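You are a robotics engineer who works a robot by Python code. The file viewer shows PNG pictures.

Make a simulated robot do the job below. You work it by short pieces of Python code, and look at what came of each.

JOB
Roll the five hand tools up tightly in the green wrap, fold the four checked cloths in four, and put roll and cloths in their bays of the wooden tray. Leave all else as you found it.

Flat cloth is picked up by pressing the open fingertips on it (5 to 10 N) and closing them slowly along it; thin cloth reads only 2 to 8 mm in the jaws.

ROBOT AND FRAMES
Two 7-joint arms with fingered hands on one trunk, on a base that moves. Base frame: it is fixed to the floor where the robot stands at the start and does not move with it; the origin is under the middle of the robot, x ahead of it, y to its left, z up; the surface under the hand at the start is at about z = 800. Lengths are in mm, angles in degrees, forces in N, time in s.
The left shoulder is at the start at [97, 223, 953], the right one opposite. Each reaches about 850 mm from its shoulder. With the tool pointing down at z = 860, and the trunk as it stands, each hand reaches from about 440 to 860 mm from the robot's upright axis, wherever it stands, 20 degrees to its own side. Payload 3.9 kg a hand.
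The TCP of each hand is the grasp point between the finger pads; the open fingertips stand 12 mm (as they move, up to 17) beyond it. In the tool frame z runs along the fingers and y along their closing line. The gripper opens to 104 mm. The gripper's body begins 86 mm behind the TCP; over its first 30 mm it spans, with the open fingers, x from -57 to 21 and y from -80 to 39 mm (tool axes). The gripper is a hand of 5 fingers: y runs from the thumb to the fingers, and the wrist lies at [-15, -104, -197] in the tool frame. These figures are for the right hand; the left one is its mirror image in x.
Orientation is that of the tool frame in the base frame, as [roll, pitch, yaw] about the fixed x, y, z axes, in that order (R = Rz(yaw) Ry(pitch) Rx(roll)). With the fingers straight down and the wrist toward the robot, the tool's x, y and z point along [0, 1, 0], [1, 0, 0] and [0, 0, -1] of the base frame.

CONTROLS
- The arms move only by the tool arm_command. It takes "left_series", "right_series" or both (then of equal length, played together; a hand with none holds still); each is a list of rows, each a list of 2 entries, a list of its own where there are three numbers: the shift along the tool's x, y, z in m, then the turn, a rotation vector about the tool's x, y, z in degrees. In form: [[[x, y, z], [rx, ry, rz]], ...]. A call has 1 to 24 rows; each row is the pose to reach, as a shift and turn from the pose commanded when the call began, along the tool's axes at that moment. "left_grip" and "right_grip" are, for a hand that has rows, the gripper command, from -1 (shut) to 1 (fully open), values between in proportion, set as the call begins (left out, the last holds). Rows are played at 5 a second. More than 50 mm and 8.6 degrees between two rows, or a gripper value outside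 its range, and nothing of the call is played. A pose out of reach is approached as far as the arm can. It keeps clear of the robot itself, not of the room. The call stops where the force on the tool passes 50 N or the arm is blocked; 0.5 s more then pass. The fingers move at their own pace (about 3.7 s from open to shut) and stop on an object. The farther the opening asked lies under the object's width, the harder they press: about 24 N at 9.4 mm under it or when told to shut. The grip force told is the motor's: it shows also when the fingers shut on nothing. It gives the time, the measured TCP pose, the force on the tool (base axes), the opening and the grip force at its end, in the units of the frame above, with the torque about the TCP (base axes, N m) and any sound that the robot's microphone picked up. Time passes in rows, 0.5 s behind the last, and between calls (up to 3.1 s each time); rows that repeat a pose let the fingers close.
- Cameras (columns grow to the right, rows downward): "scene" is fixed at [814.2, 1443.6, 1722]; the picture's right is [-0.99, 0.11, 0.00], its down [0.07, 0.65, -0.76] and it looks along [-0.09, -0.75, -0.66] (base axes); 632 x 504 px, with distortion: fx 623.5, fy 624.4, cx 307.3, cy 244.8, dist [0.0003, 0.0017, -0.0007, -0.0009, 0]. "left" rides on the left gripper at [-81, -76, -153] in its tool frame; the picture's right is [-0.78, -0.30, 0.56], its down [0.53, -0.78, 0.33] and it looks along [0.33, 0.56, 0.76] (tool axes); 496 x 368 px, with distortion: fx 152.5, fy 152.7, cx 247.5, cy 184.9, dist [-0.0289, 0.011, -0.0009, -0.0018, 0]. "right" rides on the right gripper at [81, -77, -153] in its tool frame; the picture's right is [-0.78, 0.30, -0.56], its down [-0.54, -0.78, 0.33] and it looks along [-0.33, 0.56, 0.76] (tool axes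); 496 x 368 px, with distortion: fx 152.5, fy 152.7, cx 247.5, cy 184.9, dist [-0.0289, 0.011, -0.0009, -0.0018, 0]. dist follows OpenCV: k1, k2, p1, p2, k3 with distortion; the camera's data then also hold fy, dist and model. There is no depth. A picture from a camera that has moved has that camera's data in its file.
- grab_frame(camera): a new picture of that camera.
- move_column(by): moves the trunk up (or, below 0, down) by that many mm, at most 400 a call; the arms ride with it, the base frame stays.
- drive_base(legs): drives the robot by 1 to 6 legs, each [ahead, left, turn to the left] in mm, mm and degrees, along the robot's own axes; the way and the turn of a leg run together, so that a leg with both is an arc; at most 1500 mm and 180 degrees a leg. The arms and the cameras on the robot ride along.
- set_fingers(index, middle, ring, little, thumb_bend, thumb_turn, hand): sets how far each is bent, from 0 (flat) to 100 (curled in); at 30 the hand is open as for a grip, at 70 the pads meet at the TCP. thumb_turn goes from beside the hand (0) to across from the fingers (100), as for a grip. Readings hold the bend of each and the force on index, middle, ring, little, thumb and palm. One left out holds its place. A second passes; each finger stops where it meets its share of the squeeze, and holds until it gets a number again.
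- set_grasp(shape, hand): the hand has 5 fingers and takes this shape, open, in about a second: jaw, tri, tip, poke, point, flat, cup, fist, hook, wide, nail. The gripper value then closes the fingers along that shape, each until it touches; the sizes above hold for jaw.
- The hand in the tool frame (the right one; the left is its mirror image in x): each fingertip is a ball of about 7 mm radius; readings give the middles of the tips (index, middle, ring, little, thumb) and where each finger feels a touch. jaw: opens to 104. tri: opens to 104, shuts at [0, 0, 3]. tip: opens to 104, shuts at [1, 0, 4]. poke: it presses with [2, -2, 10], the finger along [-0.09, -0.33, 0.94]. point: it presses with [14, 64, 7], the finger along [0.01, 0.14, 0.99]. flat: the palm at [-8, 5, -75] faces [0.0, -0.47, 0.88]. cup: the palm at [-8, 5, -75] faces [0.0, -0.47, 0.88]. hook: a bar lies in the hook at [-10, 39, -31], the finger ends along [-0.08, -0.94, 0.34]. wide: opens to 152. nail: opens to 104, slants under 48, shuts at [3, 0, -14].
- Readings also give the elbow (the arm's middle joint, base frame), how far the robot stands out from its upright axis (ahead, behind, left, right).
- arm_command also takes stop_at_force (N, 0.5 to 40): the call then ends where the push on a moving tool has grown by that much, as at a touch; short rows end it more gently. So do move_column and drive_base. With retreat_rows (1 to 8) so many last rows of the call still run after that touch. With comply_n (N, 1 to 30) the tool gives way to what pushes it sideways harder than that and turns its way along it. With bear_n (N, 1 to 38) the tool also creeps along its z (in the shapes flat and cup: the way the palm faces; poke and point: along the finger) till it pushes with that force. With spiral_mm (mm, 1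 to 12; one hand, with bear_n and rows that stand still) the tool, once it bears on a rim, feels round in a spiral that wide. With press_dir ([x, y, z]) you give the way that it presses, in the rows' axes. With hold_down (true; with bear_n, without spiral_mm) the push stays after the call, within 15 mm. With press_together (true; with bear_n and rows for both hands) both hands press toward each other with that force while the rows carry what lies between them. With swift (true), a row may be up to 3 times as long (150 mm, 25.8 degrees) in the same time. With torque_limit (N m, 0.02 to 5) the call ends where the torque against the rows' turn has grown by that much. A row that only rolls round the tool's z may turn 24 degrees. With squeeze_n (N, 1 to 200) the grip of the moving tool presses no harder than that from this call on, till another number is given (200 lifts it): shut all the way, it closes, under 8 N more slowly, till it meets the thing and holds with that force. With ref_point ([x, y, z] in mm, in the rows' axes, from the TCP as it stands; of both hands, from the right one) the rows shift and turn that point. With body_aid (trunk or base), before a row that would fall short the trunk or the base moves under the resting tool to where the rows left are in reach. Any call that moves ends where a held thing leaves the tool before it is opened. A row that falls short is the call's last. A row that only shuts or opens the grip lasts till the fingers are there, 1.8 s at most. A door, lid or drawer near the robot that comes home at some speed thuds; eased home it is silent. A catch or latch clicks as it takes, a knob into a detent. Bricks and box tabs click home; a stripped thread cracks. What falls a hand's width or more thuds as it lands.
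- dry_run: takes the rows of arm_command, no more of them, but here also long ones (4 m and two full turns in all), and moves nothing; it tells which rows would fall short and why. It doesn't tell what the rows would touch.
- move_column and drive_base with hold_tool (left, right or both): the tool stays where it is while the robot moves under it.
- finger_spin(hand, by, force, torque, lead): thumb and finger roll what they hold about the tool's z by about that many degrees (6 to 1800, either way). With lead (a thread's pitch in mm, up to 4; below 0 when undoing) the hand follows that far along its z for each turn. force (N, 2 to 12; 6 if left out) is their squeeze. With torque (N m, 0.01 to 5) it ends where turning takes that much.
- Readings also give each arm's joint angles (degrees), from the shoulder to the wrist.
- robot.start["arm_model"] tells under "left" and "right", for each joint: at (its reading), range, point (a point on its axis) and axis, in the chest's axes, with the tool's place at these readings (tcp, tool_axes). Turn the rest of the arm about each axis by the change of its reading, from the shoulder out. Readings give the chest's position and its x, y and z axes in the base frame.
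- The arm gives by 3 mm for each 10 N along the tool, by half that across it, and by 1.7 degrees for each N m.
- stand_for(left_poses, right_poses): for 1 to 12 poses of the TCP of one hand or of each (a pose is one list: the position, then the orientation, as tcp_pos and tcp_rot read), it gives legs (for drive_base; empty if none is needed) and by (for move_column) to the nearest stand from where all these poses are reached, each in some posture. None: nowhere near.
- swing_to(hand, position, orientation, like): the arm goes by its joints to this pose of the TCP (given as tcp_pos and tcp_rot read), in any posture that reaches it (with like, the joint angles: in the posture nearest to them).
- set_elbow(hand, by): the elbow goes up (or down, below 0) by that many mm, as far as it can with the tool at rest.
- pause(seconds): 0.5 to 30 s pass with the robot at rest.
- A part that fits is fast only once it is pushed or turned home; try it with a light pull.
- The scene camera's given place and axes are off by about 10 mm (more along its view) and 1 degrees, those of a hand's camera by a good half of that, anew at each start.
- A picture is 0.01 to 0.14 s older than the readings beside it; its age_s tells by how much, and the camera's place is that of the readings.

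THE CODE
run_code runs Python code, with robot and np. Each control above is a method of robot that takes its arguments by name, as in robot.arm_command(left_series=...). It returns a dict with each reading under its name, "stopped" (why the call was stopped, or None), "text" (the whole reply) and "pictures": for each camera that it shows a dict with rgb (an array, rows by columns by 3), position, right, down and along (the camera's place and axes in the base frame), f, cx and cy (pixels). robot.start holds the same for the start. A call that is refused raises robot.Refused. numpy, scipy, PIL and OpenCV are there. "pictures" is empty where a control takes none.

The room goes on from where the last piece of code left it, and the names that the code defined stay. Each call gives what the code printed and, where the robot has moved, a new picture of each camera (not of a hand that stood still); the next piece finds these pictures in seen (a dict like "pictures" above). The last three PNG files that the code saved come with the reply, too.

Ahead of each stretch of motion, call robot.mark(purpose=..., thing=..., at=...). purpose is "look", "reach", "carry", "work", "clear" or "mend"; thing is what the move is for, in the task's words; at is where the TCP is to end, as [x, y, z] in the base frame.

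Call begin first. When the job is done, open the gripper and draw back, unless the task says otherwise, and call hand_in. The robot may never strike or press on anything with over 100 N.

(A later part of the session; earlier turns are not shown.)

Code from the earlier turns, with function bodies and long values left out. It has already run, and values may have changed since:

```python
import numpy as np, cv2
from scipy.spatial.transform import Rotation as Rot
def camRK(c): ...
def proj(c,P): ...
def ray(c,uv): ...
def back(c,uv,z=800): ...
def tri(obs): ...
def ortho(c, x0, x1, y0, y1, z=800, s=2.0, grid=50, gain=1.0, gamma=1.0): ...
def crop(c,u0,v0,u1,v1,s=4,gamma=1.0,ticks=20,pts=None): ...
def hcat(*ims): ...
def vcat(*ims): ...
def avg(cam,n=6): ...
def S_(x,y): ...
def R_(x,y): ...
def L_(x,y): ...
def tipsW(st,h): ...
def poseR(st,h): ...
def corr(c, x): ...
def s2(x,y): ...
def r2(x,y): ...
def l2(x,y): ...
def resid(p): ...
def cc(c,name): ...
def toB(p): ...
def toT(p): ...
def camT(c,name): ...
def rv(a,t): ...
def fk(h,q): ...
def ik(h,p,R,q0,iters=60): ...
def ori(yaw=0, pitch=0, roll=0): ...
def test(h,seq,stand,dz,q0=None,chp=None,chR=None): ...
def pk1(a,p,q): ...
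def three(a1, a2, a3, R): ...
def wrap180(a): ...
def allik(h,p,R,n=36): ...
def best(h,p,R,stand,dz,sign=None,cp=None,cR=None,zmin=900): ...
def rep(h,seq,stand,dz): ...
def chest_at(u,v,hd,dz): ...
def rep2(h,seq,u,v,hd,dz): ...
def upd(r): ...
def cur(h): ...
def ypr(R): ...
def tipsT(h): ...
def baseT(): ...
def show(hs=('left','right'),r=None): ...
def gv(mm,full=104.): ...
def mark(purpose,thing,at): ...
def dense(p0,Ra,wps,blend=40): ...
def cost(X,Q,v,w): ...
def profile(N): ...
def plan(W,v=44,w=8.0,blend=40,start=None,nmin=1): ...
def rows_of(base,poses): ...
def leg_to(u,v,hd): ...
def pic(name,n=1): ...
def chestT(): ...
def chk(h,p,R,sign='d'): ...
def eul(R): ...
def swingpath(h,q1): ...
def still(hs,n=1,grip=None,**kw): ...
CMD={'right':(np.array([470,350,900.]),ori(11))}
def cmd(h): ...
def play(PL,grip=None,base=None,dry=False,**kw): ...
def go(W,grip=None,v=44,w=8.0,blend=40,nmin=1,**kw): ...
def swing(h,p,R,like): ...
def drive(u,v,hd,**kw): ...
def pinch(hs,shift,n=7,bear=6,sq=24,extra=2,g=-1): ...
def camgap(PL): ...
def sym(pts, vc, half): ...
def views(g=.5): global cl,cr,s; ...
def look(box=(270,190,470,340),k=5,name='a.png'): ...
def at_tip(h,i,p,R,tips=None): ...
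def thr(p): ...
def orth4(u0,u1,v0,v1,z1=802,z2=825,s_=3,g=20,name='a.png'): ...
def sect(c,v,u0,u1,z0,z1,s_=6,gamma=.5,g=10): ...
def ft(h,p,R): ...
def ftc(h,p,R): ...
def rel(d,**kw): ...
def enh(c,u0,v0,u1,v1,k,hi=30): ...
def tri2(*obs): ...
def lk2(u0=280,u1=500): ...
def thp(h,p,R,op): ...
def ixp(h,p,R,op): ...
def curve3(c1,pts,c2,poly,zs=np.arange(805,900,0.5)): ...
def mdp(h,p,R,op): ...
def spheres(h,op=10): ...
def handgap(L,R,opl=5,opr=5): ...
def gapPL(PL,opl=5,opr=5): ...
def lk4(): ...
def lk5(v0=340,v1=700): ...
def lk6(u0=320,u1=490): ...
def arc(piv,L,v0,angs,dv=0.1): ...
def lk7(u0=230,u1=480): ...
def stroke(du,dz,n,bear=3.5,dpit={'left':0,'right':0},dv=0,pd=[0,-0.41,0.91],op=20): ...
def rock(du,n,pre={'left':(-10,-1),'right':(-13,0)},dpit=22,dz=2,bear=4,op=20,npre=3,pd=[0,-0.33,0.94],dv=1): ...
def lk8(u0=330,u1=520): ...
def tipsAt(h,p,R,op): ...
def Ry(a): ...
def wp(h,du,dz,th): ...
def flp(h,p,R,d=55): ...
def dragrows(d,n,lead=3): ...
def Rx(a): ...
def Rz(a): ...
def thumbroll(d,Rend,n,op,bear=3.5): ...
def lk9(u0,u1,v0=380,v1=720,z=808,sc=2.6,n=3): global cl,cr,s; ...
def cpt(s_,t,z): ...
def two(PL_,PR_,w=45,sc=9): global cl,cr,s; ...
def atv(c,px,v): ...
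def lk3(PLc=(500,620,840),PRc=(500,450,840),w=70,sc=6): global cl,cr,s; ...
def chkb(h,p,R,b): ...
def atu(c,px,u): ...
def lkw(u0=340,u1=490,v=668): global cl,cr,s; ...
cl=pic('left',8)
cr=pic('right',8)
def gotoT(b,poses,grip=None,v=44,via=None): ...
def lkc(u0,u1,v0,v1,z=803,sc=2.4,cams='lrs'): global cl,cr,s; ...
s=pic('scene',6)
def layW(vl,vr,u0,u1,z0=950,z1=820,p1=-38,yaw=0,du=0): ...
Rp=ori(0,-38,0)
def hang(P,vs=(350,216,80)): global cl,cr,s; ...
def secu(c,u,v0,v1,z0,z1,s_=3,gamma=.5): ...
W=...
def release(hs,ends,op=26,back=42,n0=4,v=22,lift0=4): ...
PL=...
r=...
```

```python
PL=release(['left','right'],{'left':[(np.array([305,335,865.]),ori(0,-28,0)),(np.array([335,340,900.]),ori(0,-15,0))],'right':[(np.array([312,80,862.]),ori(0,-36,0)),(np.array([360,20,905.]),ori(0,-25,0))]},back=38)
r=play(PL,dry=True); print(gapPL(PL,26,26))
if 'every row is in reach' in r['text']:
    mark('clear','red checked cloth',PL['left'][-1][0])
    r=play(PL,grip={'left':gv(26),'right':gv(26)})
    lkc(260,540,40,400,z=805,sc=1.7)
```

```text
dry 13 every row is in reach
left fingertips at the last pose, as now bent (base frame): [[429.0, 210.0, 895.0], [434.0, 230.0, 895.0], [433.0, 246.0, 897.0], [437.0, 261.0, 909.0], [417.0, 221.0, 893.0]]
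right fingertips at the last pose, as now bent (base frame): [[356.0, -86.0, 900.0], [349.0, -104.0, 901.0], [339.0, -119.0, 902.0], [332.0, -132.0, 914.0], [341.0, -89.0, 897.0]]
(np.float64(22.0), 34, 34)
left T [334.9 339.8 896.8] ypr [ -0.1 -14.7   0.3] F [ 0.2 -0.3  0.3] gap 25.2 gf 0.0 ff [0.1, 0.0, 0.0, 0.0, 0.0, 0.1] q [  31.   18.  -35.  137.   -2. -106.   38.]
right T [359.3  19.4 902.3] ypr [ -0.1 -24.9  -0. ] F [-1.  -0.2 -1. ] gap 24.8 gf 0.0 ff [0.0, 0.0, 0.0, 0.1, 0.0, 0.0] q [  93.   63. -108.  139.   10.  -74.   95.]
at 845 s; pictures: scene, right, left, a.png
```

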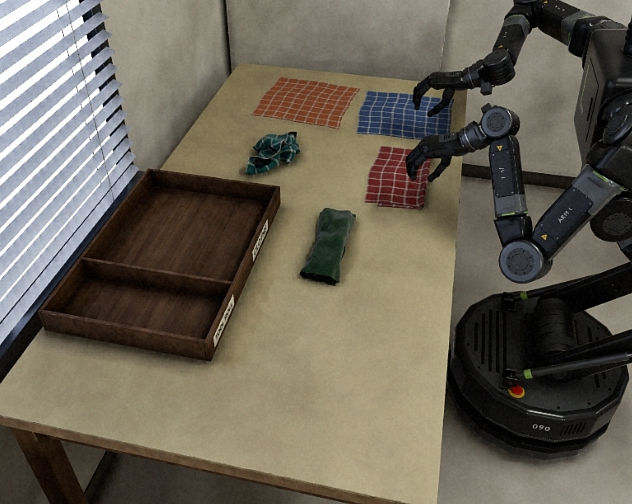

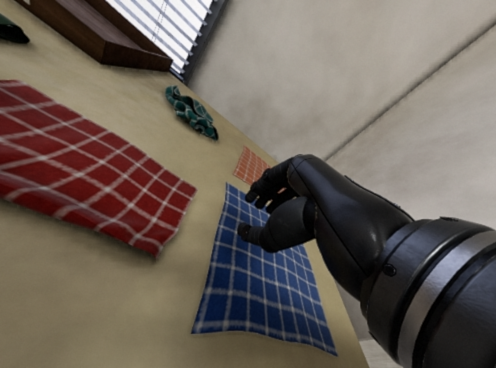

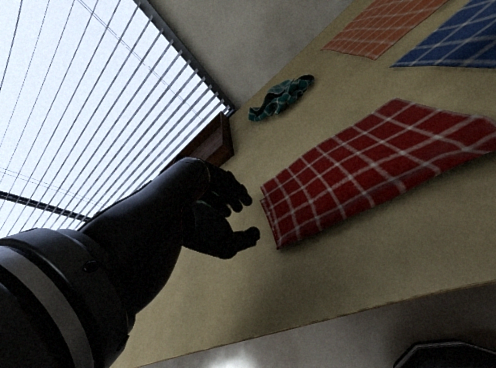

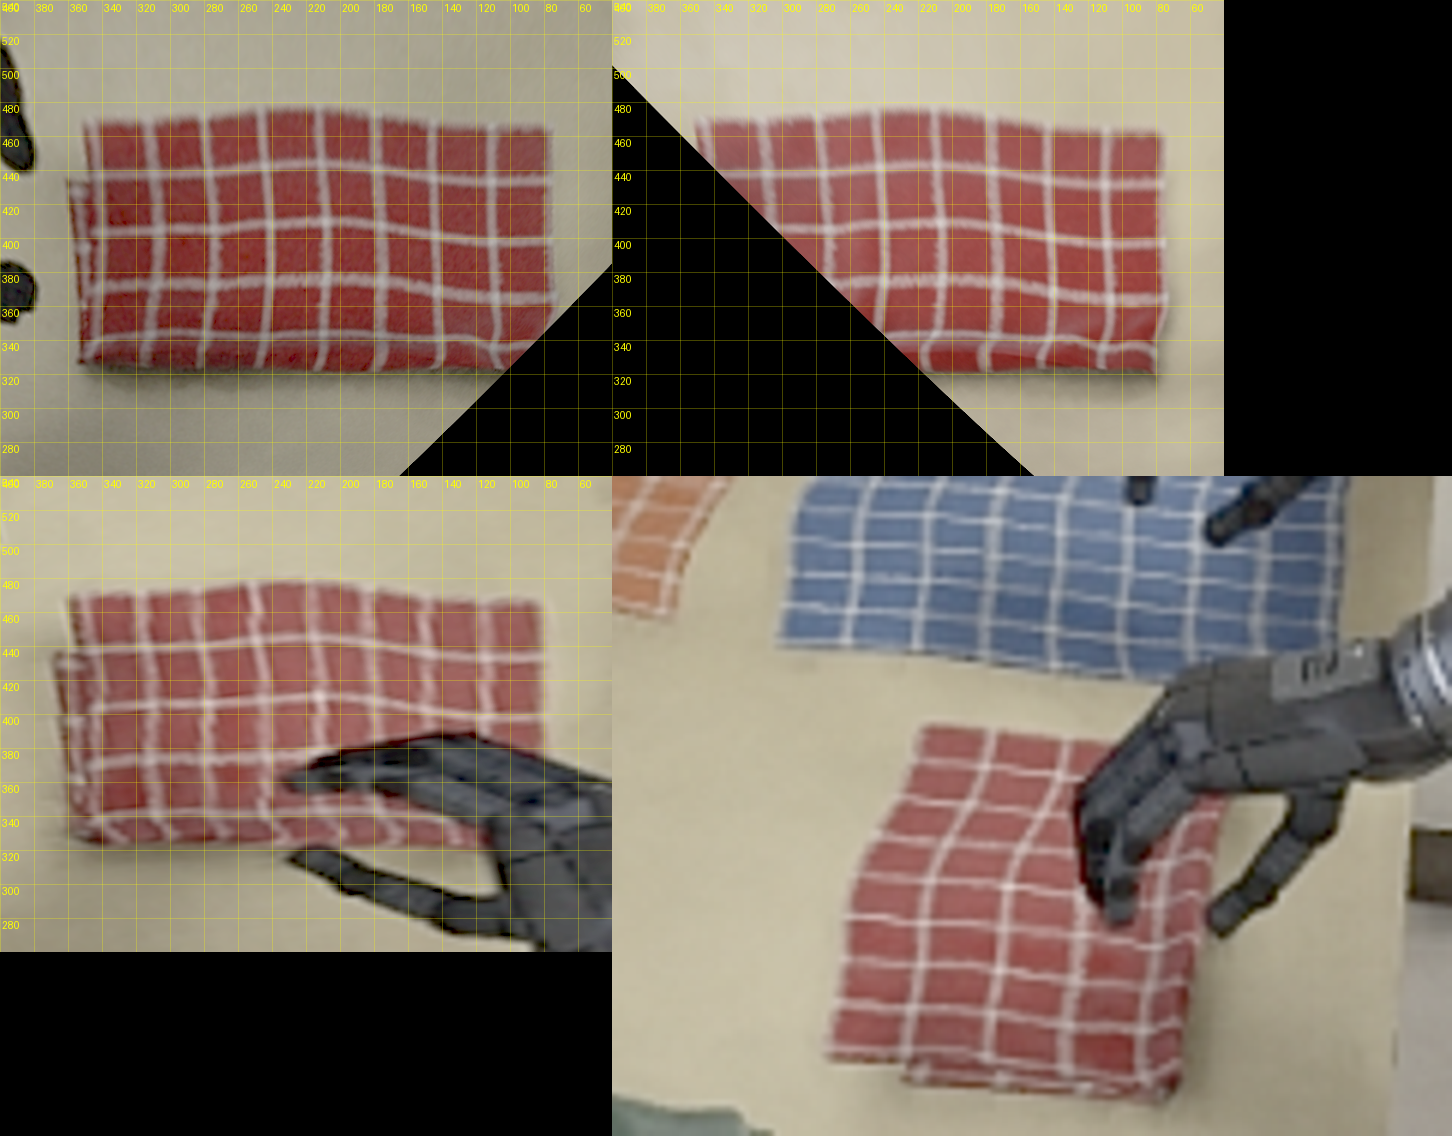

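```python
for yaw in (70,60,45,30,0,-45,-90,-105,-120,-135,-150):
    print(yaw,[ (lambda r: None if r is None else (r[0],r[1].astype(int).tolist()))(chk('left',np.array([u,217,815.]),ori(yaw,-1,0))) for u in (396,300)])
print(baseT())
```

```text
70 [(9, [91, -5, -106, 71, 71, -106, 147]), (5, [95, -4, -110, 92, 81, -107, 166])]
60 [(17, [99, -6, -116, 77, 77, -95, 144]), (11, [97, -3, -112, 97, 77, -104, 161])]
45 [(20, [97, 0, -112, 86, 65, -94, 134]), (17, [106, -5, -120, 104, 76, -91, 154])]
30 [(26, [99, 4, -114, 93, 60, -86, 126]), (21, [101, 2, -116, 110, 62, -93, 143])]
0 [(38, [94, 16, -108, 102, 45, -74, 99]), (24, [94, 15, -110, 119, 42, -86, 114])]
-45 [(43, [57, 23, -61, 100, 45, -70, 19]), (23, [59, 30, -72, 120, 39, -72, 38])]
-90 [(47, [83, 25, -92, 81, 106, -51, -43]), (38, [56, 27, -60, 105, 74, -71, -26])]
-105 [(43, [82, 20, -88, 73, 113, -62, -63]), (45, [72, 29, -79, 99, 95, -63, -43])]
-120 [(37, [86, 15, -95, 63, 124, -70, -82]), (48, [79, 25, -88, 92, 109, -65, -62])]
-135 [(31, [84, 9, -91, 53, 121, -84, -96]), (43, [85, 20, -96, 85, 120, -70, -80])]
-150 [(23, [89, 1, -105, 42, 133, -90, -114]), (35, [91, 14, -104, 78, 128, -75, -96])]
[-98.5 230.    0.1]
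at 845 s; pictures: none, as the robot has not moved
```

```python
Y0=50
Ra=ori(Y0,-0.8,0)
W={'left':[(np.array([370,290,905.]),ori(15,-12,0)),(np.array([391,220,862.]),Ra),(np.array([391,218,832.]),Ra)],
   'right':[(np.array([400,-60,920.]),ori(0,-22,0)),(np.array([420,-150,925.]),ori(0,-20,0))]}
PL=plan(W,v=36,blend=25,start={h:cmd(h) for h in W}); print(gapPL(PL,100,26)); r=play(PL,dry=True)
p0=np.array([391,218,820.])
rows=PL['left'][-1:]+[(p0,ori(Y0-20*i,-0.8,0)) for i in range(8)]+[(p0+[-45,0,0],ori(Y0-160,-0.8,0)),(p0+[-95,0,0],ori(Y0-180,-0.8,0))]
r=play({'left':PL['left'][::2]+rows},dry=True)
```

```text
(np.float64(83.7), 34, 34)
dry 9 every row is in reach
left fingertips at the last pose, as now bent (base frame): [[459.0, 93.0, 824.0], [450.0, 107.0, 824.0], [442.0, 122.0, 828.0], [436.0, 136.0, 840.0], [421.0, 76.0, 824.0]]
right fingertips at the last pose, as now bent (base frame): [[373.0, -273.0, 926.0], [368.0, -289.0, 926.0], [362.0, -305.0, 930.0], [356.0, -319.0, 943.0], [334.0, -267.0, 913.0]]
dry 16 every row is in reach
left fingertips at the last pose, as now bent (base frame): [[328.0, 111.0, 813.0], [337.0, 97.0, 812.0], [346.0, 82.0, 816.0], [352.0, 68.0, 828.0], [366.0, 128.0, 813.0]]
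at 845 s; pictures: scene
```

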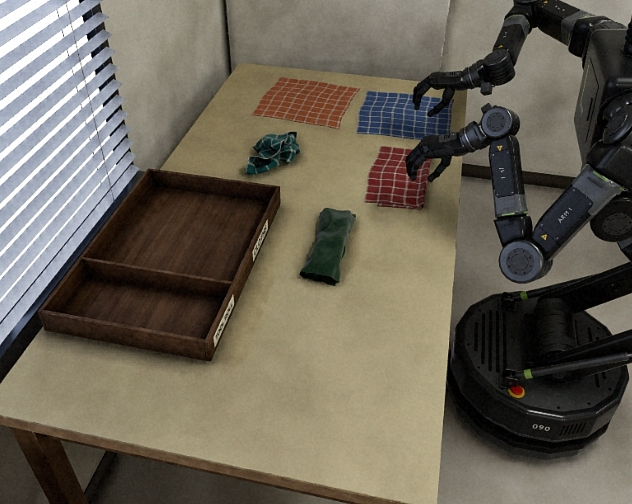

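```python
mark('mend','red checked cloth',[391,218,816])
PL=plan(W,v=36,blend=25,start={h:cmd(h) for h in W})
play(PL,grip={'left':gv(100)})
go({'left':[(np.array([391,218,816.]),Ra)]},v=7,stop_at_force=3)
print(tipsT('left'))
CMD.clear()
p,R=cur('left')
f=np.concatenate([[0,0],profile(13)[0]])
rows=[(p,Rz(-90*k)@R) for k in f]
r=play({'left':rows},bear_n=6)
print(tipsT('left'))
lkc(220,580,30,410,z=805,sc=1.5)
```

```text
left T [390.6 218.9 827.6] ypr [50.2 -0.8  0.4] F [0.3 0.1 0.3] gap 95.5 gf 0.2 ff [0.1, 0.1, 0.0, 0.0, 0.0, 0.1] q [  95.    0. -107.   85.   66. -100.  136.]
right T [ 419.4 -150.4  922.4] ypr [ -0.1 -20.1  -0.3] F [-0.3 -0.3 -0.6] gap 24.8 gf 0.0 ff [0.0, 0.0, 0.0, 0.1, 0.0, 0.0] q [ 104.   83. -109.  118.   38.  -41.   62.]
left T [390.6 218.7 812.6] ypr [50.2 -0.8  0.4] F [0.1 0.  0.7] gap 95.5 gf 0.1 ff [0.0, 0.0, 0.0, 0.0, 0.1, 0.0] q [  94.   -0. -108.   84.   64.  -99.  137.]
[[431.8 259.1 810.3]
 [419.4 269.  810.4]
 [406.5 280.3 812.8]
 [390.5 286.8 829.8]
 [354.  173.5 810.3]]
left T [391.6 218.2 812.1] ypr [-39.8  -1.2   0.4] F [0.  0.3 6.3] gap 91.0 gf 0.0 ff [0.0, 0.1, 0.1, 0.1, 0.0, 0.0] q [ 101.   23. -118.  103.   51.  -39.   64.]
[[432.  177.  810.2]
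 [442.3 190.1 809.2]
 [453.2 202.3 812.7]
 [459.7 218.4 829.7]
 [350.2 252.7 808.4]]
at 856 s; pictures: scene, right, left, a.png
```

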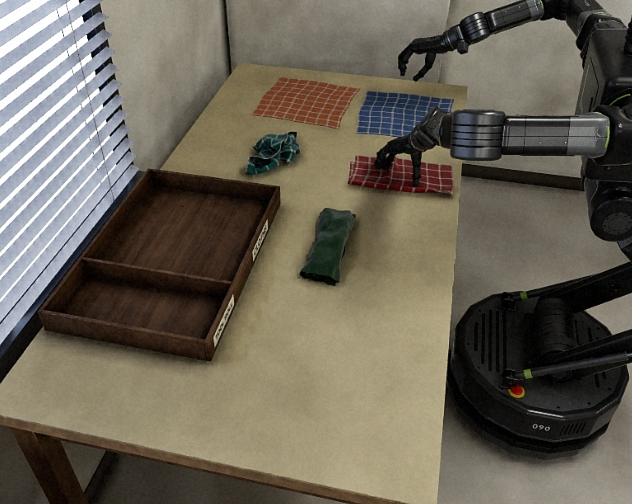

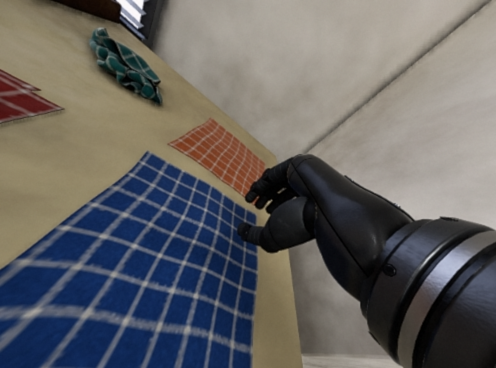

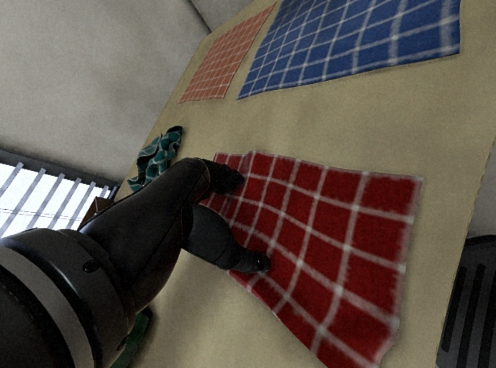

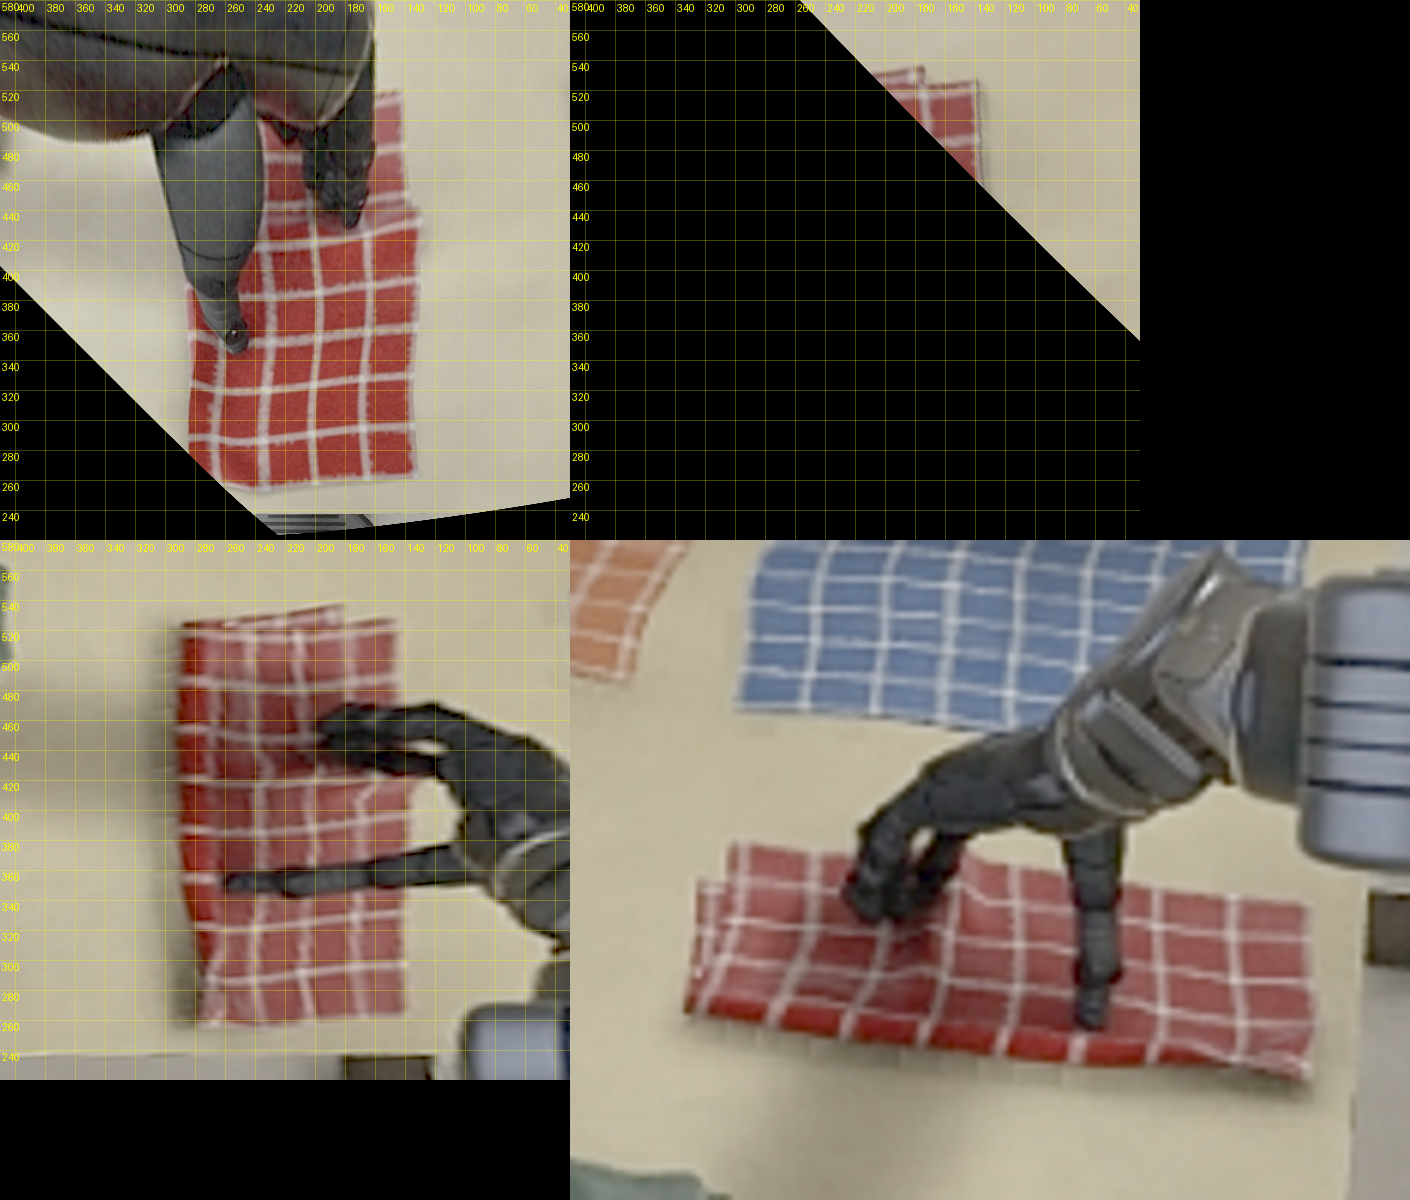

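```python
CMD.clear()
p,R=cur('left')
f=profile(18)[0]
def sm(x): x=np.clip(x,0,1); return x*x*(3-2*x)
rows=[(p+np.array([289-p[0],0,0])*sm((k-0.45)/0.55),Rz(-91*min(1,k/0.78))@R) for k in f]
print(max(np.degrees(Rot.from_matrix(a[1].T@b[1]).magnitude()) for a,b in zip(rows,rows[1:])))
r=play({'left':[(p,R)]+rows},bear_n=6)
print(tipsT('left'))
lkc(180,440,30,410,z=805,sc=1.7)
```

```text
7.02811244979921
left T [289.  218.5 812.3] ypr [-130.7   -1.2    0.1] F [ 1.6 -0.3  6.5] gap 91.0 gf 0.2 ff [0.1, 0.0, 0.0, 0.0, 0.0, 0.0] q [ 86.  23. -98.  90. 119. -64. -75.]
[[247.2 178.8 810.4]
 [260.1 168.3 809.3]
 [272.1 157.2 812.8]
 [285.7 148.6 831.6]
 [323.5 260.7 809.1]]
at 863 s; pictures: scene, left, a.png
```

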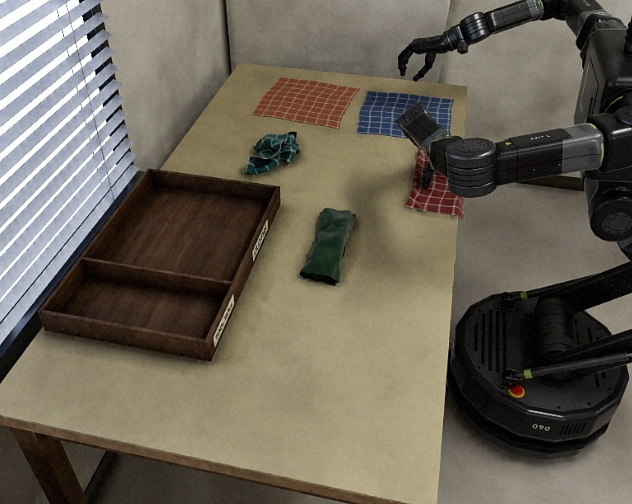

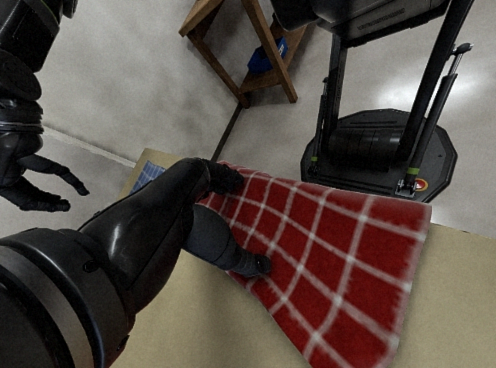

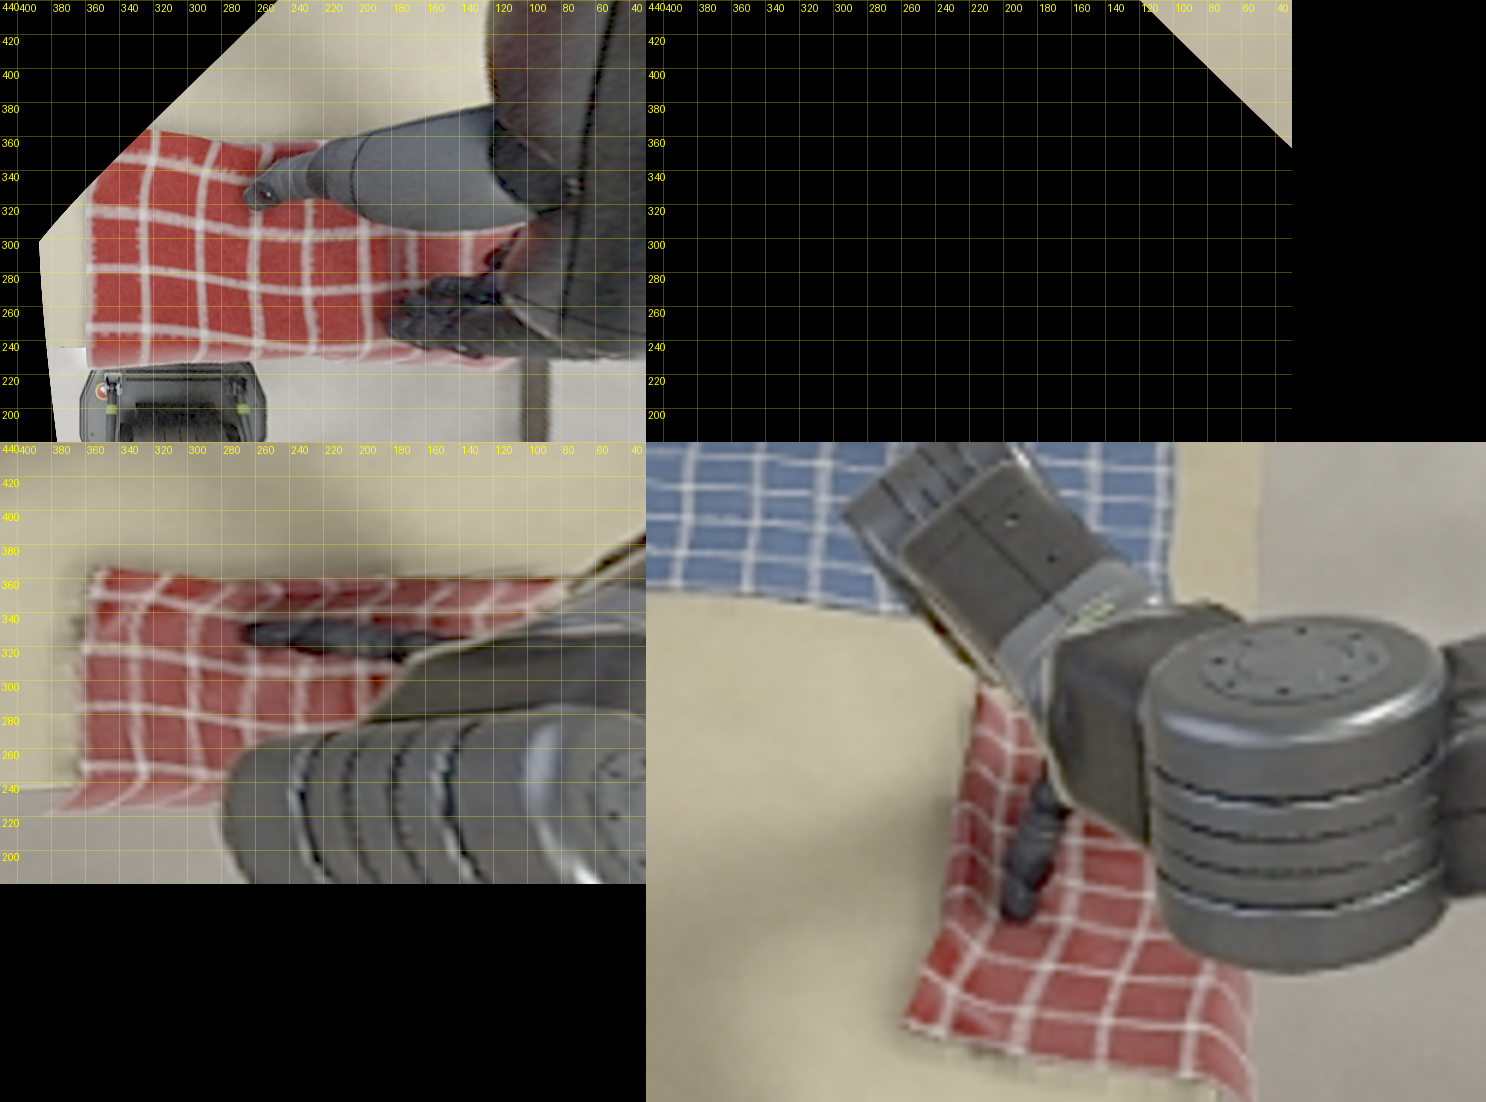

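```python
CMD.pop('left',None)
ReL=ori(-4,-52,0); ReR=ori(4,-52,0)
pl,Rl=cur('left')
off=np.array([101.5,0,0])
pL,_=thp('left',(200,338,850),ReL,44); pR,_=thp('right',(200,108,850),ReR,44)
W={'left':[(pl+[0,0,30],Rl),(pl+[25,45,60],ori(-75,-4,0)),(pl+[35,100,68],ori(-15,-20,0)),(pL+off,ReL)],'right':[(np.array([380,0,905.]),ori(4,-36,0)),(pR+off,ReR)]}
PL=plan(W,v=44,blend=25,start={h:cmd(h) for h in W}); print(len(PL['left']),gapPL(PL,60,44),pL+off); r=play(PL,dry=True)
```

```text
22 (np.float64(43.2), 34, 34) [317.6 337.2 875.5]
dry 22 every row is in reach
left fingertips at the last pose, as now bent (base frame): [[438.0, 203.0, 915.0], [445.0, 219.0, 915.0], [450.0, 235.0, 918.0], [440.0, 255.0, 927.0], [375.0, 234.0, 828.0]]
right fingertips at the last pose, as now bent (base frame): [[352.0, 8.0, 890.0], [348.0, -9.0, 890.0], [341.0, -25.0, 893.0], [329.0, -37.0, 902.0], [325.0, 8.0, 858.0]]
at 865 s; pictures: scene
```

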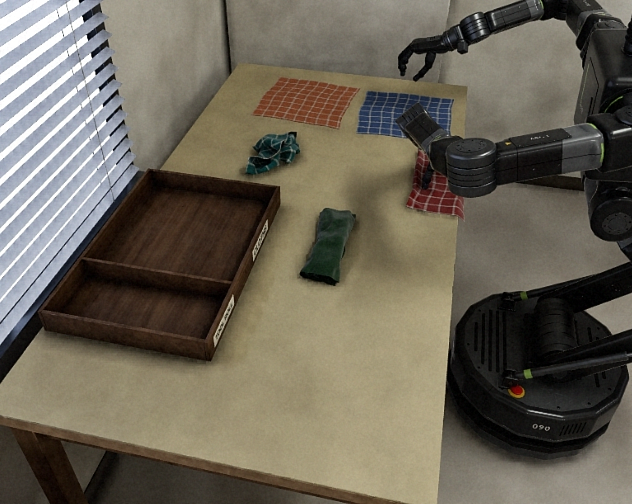

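```python
mark('reach','near edge of the red checked cloth',[216,338,875])
n1=3
play({h:PL[h][:n1] for h in PL})
play({h:PL[h][n1:] for h in PL},grip={'left':gv(44),'right':gv(44)})
drive(-200,226,0)
lkc(180,440,30,410,z=805,sc=1.7)
```

```text
left T [294.6 231.6 846.1] ypr [-117.    -1.9    0. ] F [-0.   0.4  0.2] gap 98.3 gf 0.0 ff [0.1, 0.0, 0.1, 0.0, 0.0, 0.1] q [ 90.  30. -98.  97. 118. -57. -61.]
right T [ 410.  -116.2  919.4] ypr [  0.9 -23.5  -0.3] F [-0.6 -0.5 -0.8] gap 24.8 gf 0.1 ff [0.1, 0.0, 0.0, 0.1, 0.1, 0.0] q [ 101.   82. -108.  124.   26.  -43.   73.]
left T [317.  337.7 872. ] ypr [ -4.1 -51.7  -0. ] F [-0.1 -0.7  1. ] gap 43.0 gf 0.1 ff [0.0, 0.0, 0.1, 0.1, 0.1, 0.0] q [  60.   44. -108.  136.  -46.  -96.   98.]
right T [316.8 108.9 876.3] ypr [  3.7 -51.5   0.5] F [-1.8 -0.  -1.8] gap 41.3 gf 0.1 ff [0.1, 0.0, 0.0, 0.1, 0.1, 0.1] q [  67.   44. -115.  137.  -44.  -99.  103.]
left T [218.9 331.2 872.9] ypr [ -4.4 -51.7  -0. ] F [-0.3 -0.5  1.2] gap 43.0 gf 0.0 ff [0.1, 0.1, 0.1, 0.0, 0.0, 0.0] q [  60.   43. -108.  136.  -46.  -96.   98.]
right T [217.4 103.  876.6] ypr [  4.  -51.7  -0.3] F [-1.9 -0.6 -1.6] gap 41.3 gf 0.0 ff [0.1, 0.1, 0.1, 0.0, 0.0, 0.1] q [  68.   44. -116.  137.  -44.  -99.  103.]
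base [-196.4  226.7   -0.4]
at 874 s; pictures: scene, right, left, a.png
```

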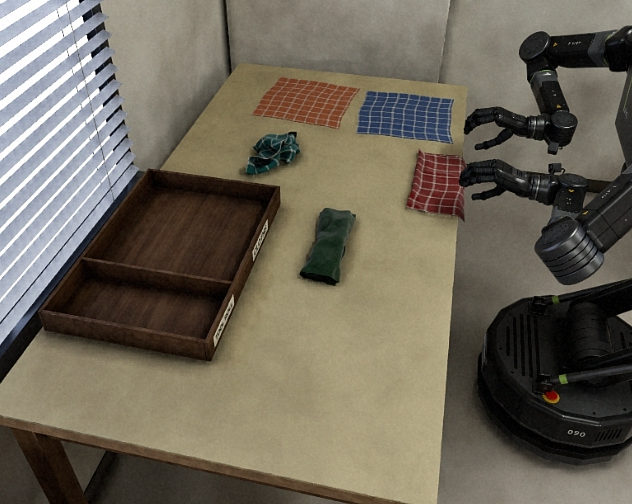

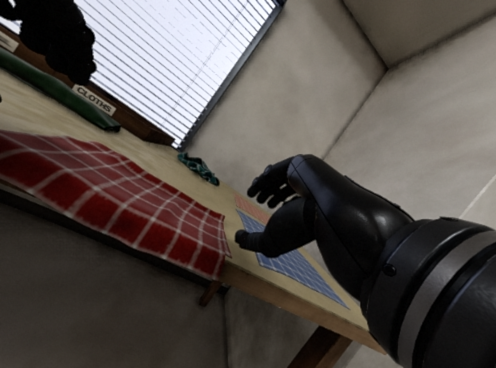

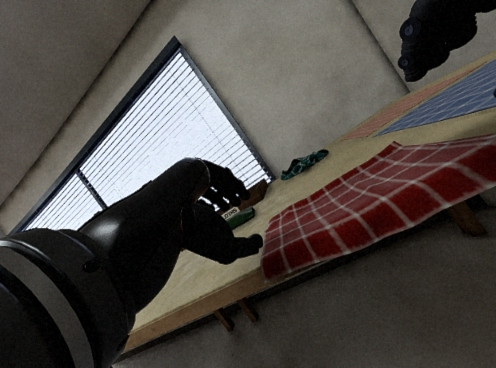

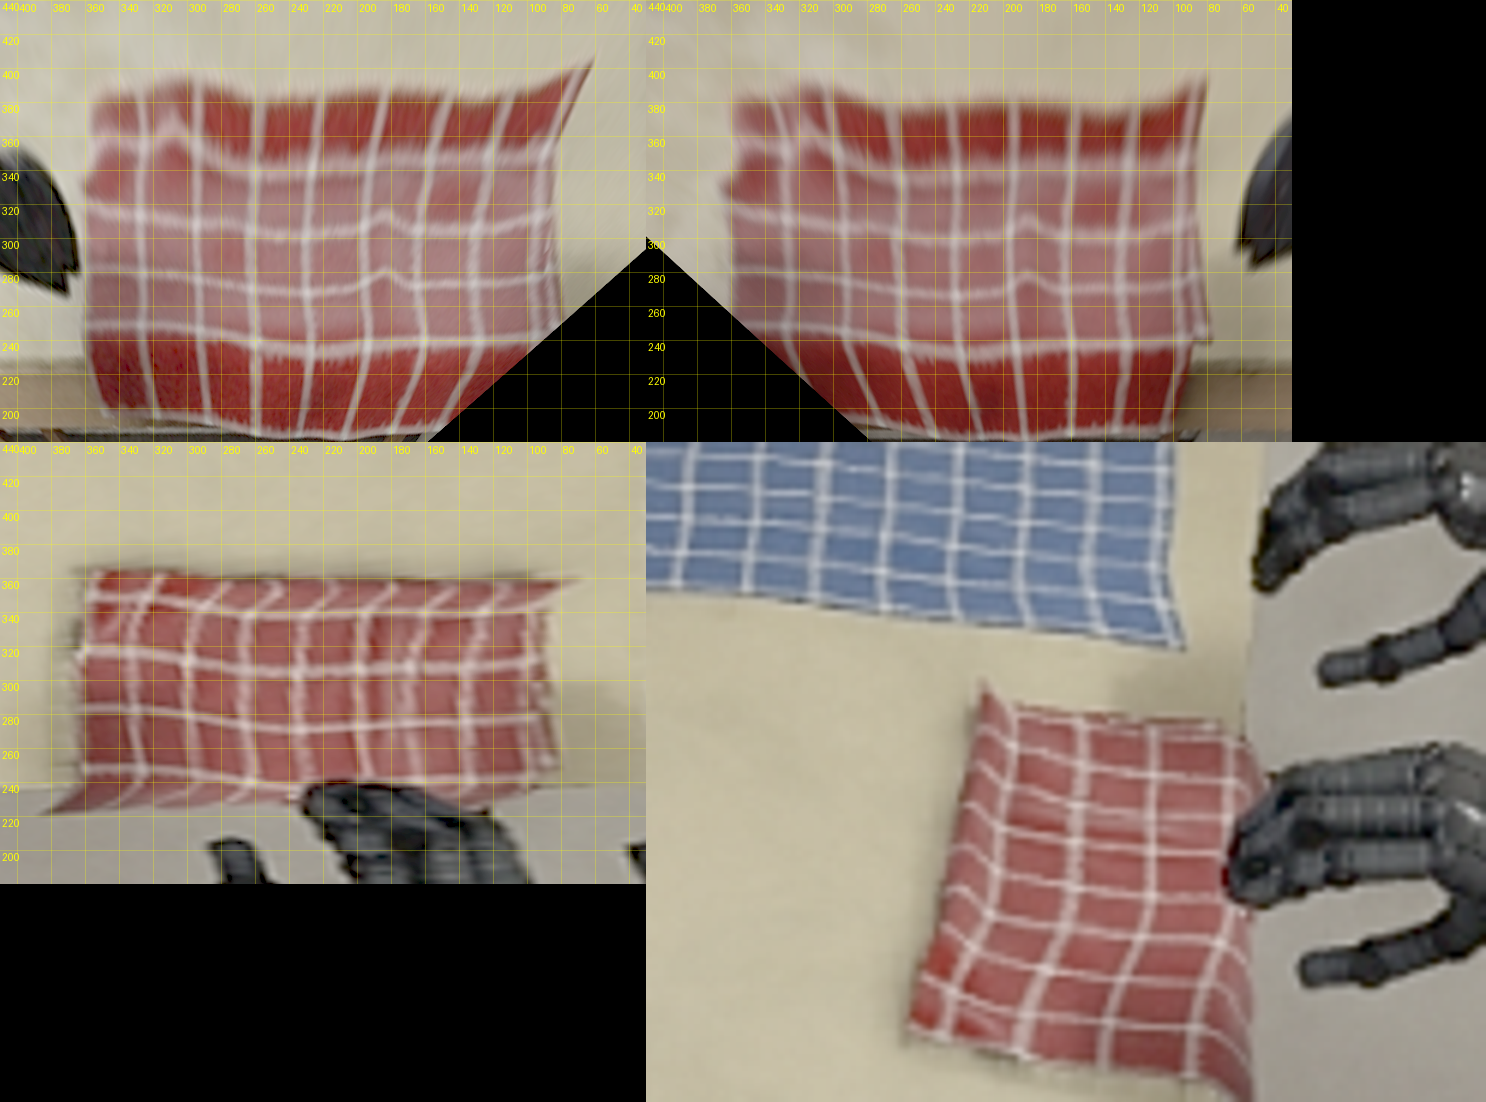

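```python
vcat(secu(cl,224,60,390,750,830,s_=4,gamma=.42),secu(cr,224,60,390,750,830,s_=4),hcat(sect(s,360,190,290,750,830,s_=6),crop(cl,240,220,330,300,s=6,gamma=.4,ticks=10))).save('a.png')
```

```text
at 874 s; pictures: a.png
```

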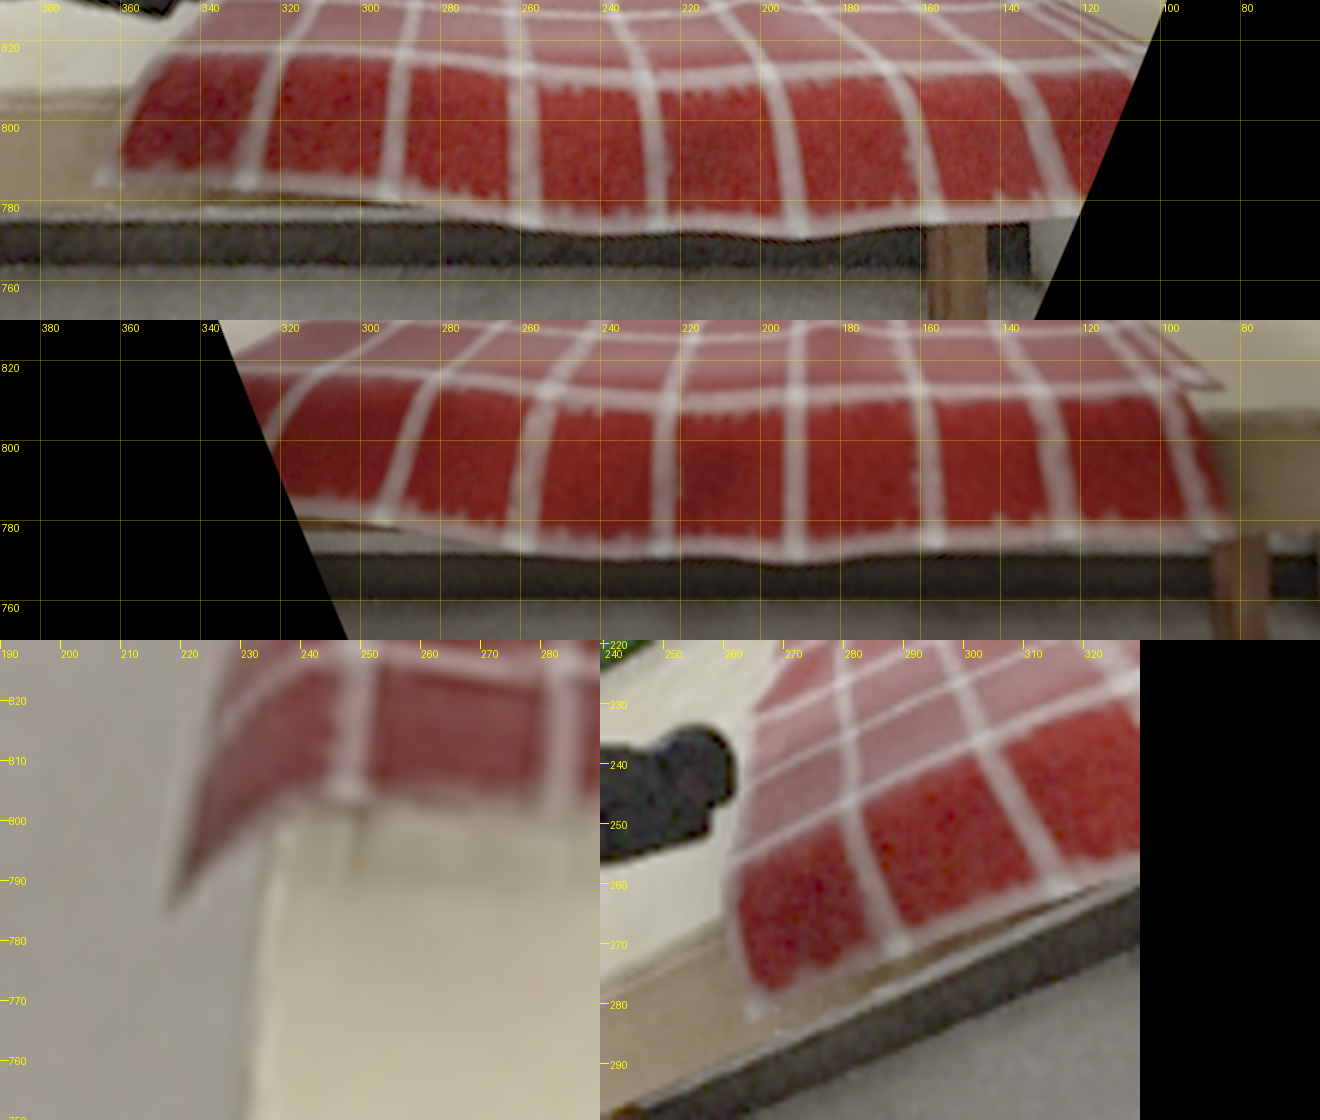

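```python
def rimgrip(pts,Rs,zlow,op=44,ut=227,sq=20,close=True,thing='checked cloth',dry=False):
    W={h:[thp(h,P,Rs[h],op) for P in ((199,v,zlow[h]+2),(ut,v,zlow[h]),(ut+.5,v,790),(ut-1,v,803))] for h,v in pts.items()}
    PL=plan(W,v=18,blend=8,start={h:cmd(h) for h in W})
    if len(pts)==2: print(gapPL(PL,op,op))
    r=play(PL,dry=True)
    if 'every row is in reach' not in r['text'] or dry: return False
    h0=list(pts)[0]; mark('reach',thing,PL[h0][-1][0])
    play(PL,grip={h:gv(op) for h in pts})
    for h in pts: print(tipsT(h)[[0,4]])
    if close: rimclose(list(pts),op,sq,thing)
    return True
def rimclose(hs,op=44,sq=20,thing='checked cloth'):
    n=8; PL={}
    for h in hs:
        p,R=cmd(h)
        PL[h]=[(p-R[:,1]*(op/2-.5)*min(1,(i+1)/(n-1))+np.array([0,0,5.])*min(1,(i+1)/3),R) for i in range(n+1)]
    mark('work',thing,PL[hs[0]][-1][0])
    play(PL,grip={h:-1 for h in hs},squeeze_n=sq)
    for h in hs: print(tipsT(h)[[0,1,4]])
ok=rimgrip({'left':343,'right':103},{'left':ReL,'right':ReR},{'left':775,'right':766},close=False,thing='near edge of the red checked cloth')
two((222,343,805),(222,103,805),w=50,sc=7)
```

```text
(np.float64(44.3), 34, 34)
dry 10 every row is in reach
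left fingertips at the last pose, as now bent (base frame): [[354.0, 237.0, 848.0], [360.0, 253.0, 848.0], [364.0, 270.0, 852.0], [362.0, 286.0, 861.0], [322.0, 257.0, 802.0]]
right fingertips at the last pose, as now bent (base frame): [[285.0, 25.0, 848.0], [281.0, 8.0, 848.0], [274.0, -8.0, 852.0], [262.0, -20.0, 861.0], [247.0, 28.0, 803.0]]
left T [243.  341.9 828.3] ypr [ -3.9 -51.8   0. ] F [ 0.1 -0.7  0.9] gap 44.1 gf 0.1 ff [0.0, 0.0, 0.0, 0.1, 0.0, 0.0] q [  58.   44. -109.  126.  -48.  -91.  106.]
right T [243.  103.9 828. ] ypr [  4.2 -52.1  -0.2] F [-2.1 -0.  -1.6] gap 44.1 gf 0.0 ff [0.0, 0.1, 0.1, 0.0, 0.1, 0.0] q [  62.   43. -113.  126.  -48.  -92.  108.]
[[263.7 334.8 848.3]
 [226.8 342.5 802.5]]
[[263.7 110.8 849. ]
 [227.6 102.5 802.1]]
at 876 s; pictures: scene, right, left, b.png
```

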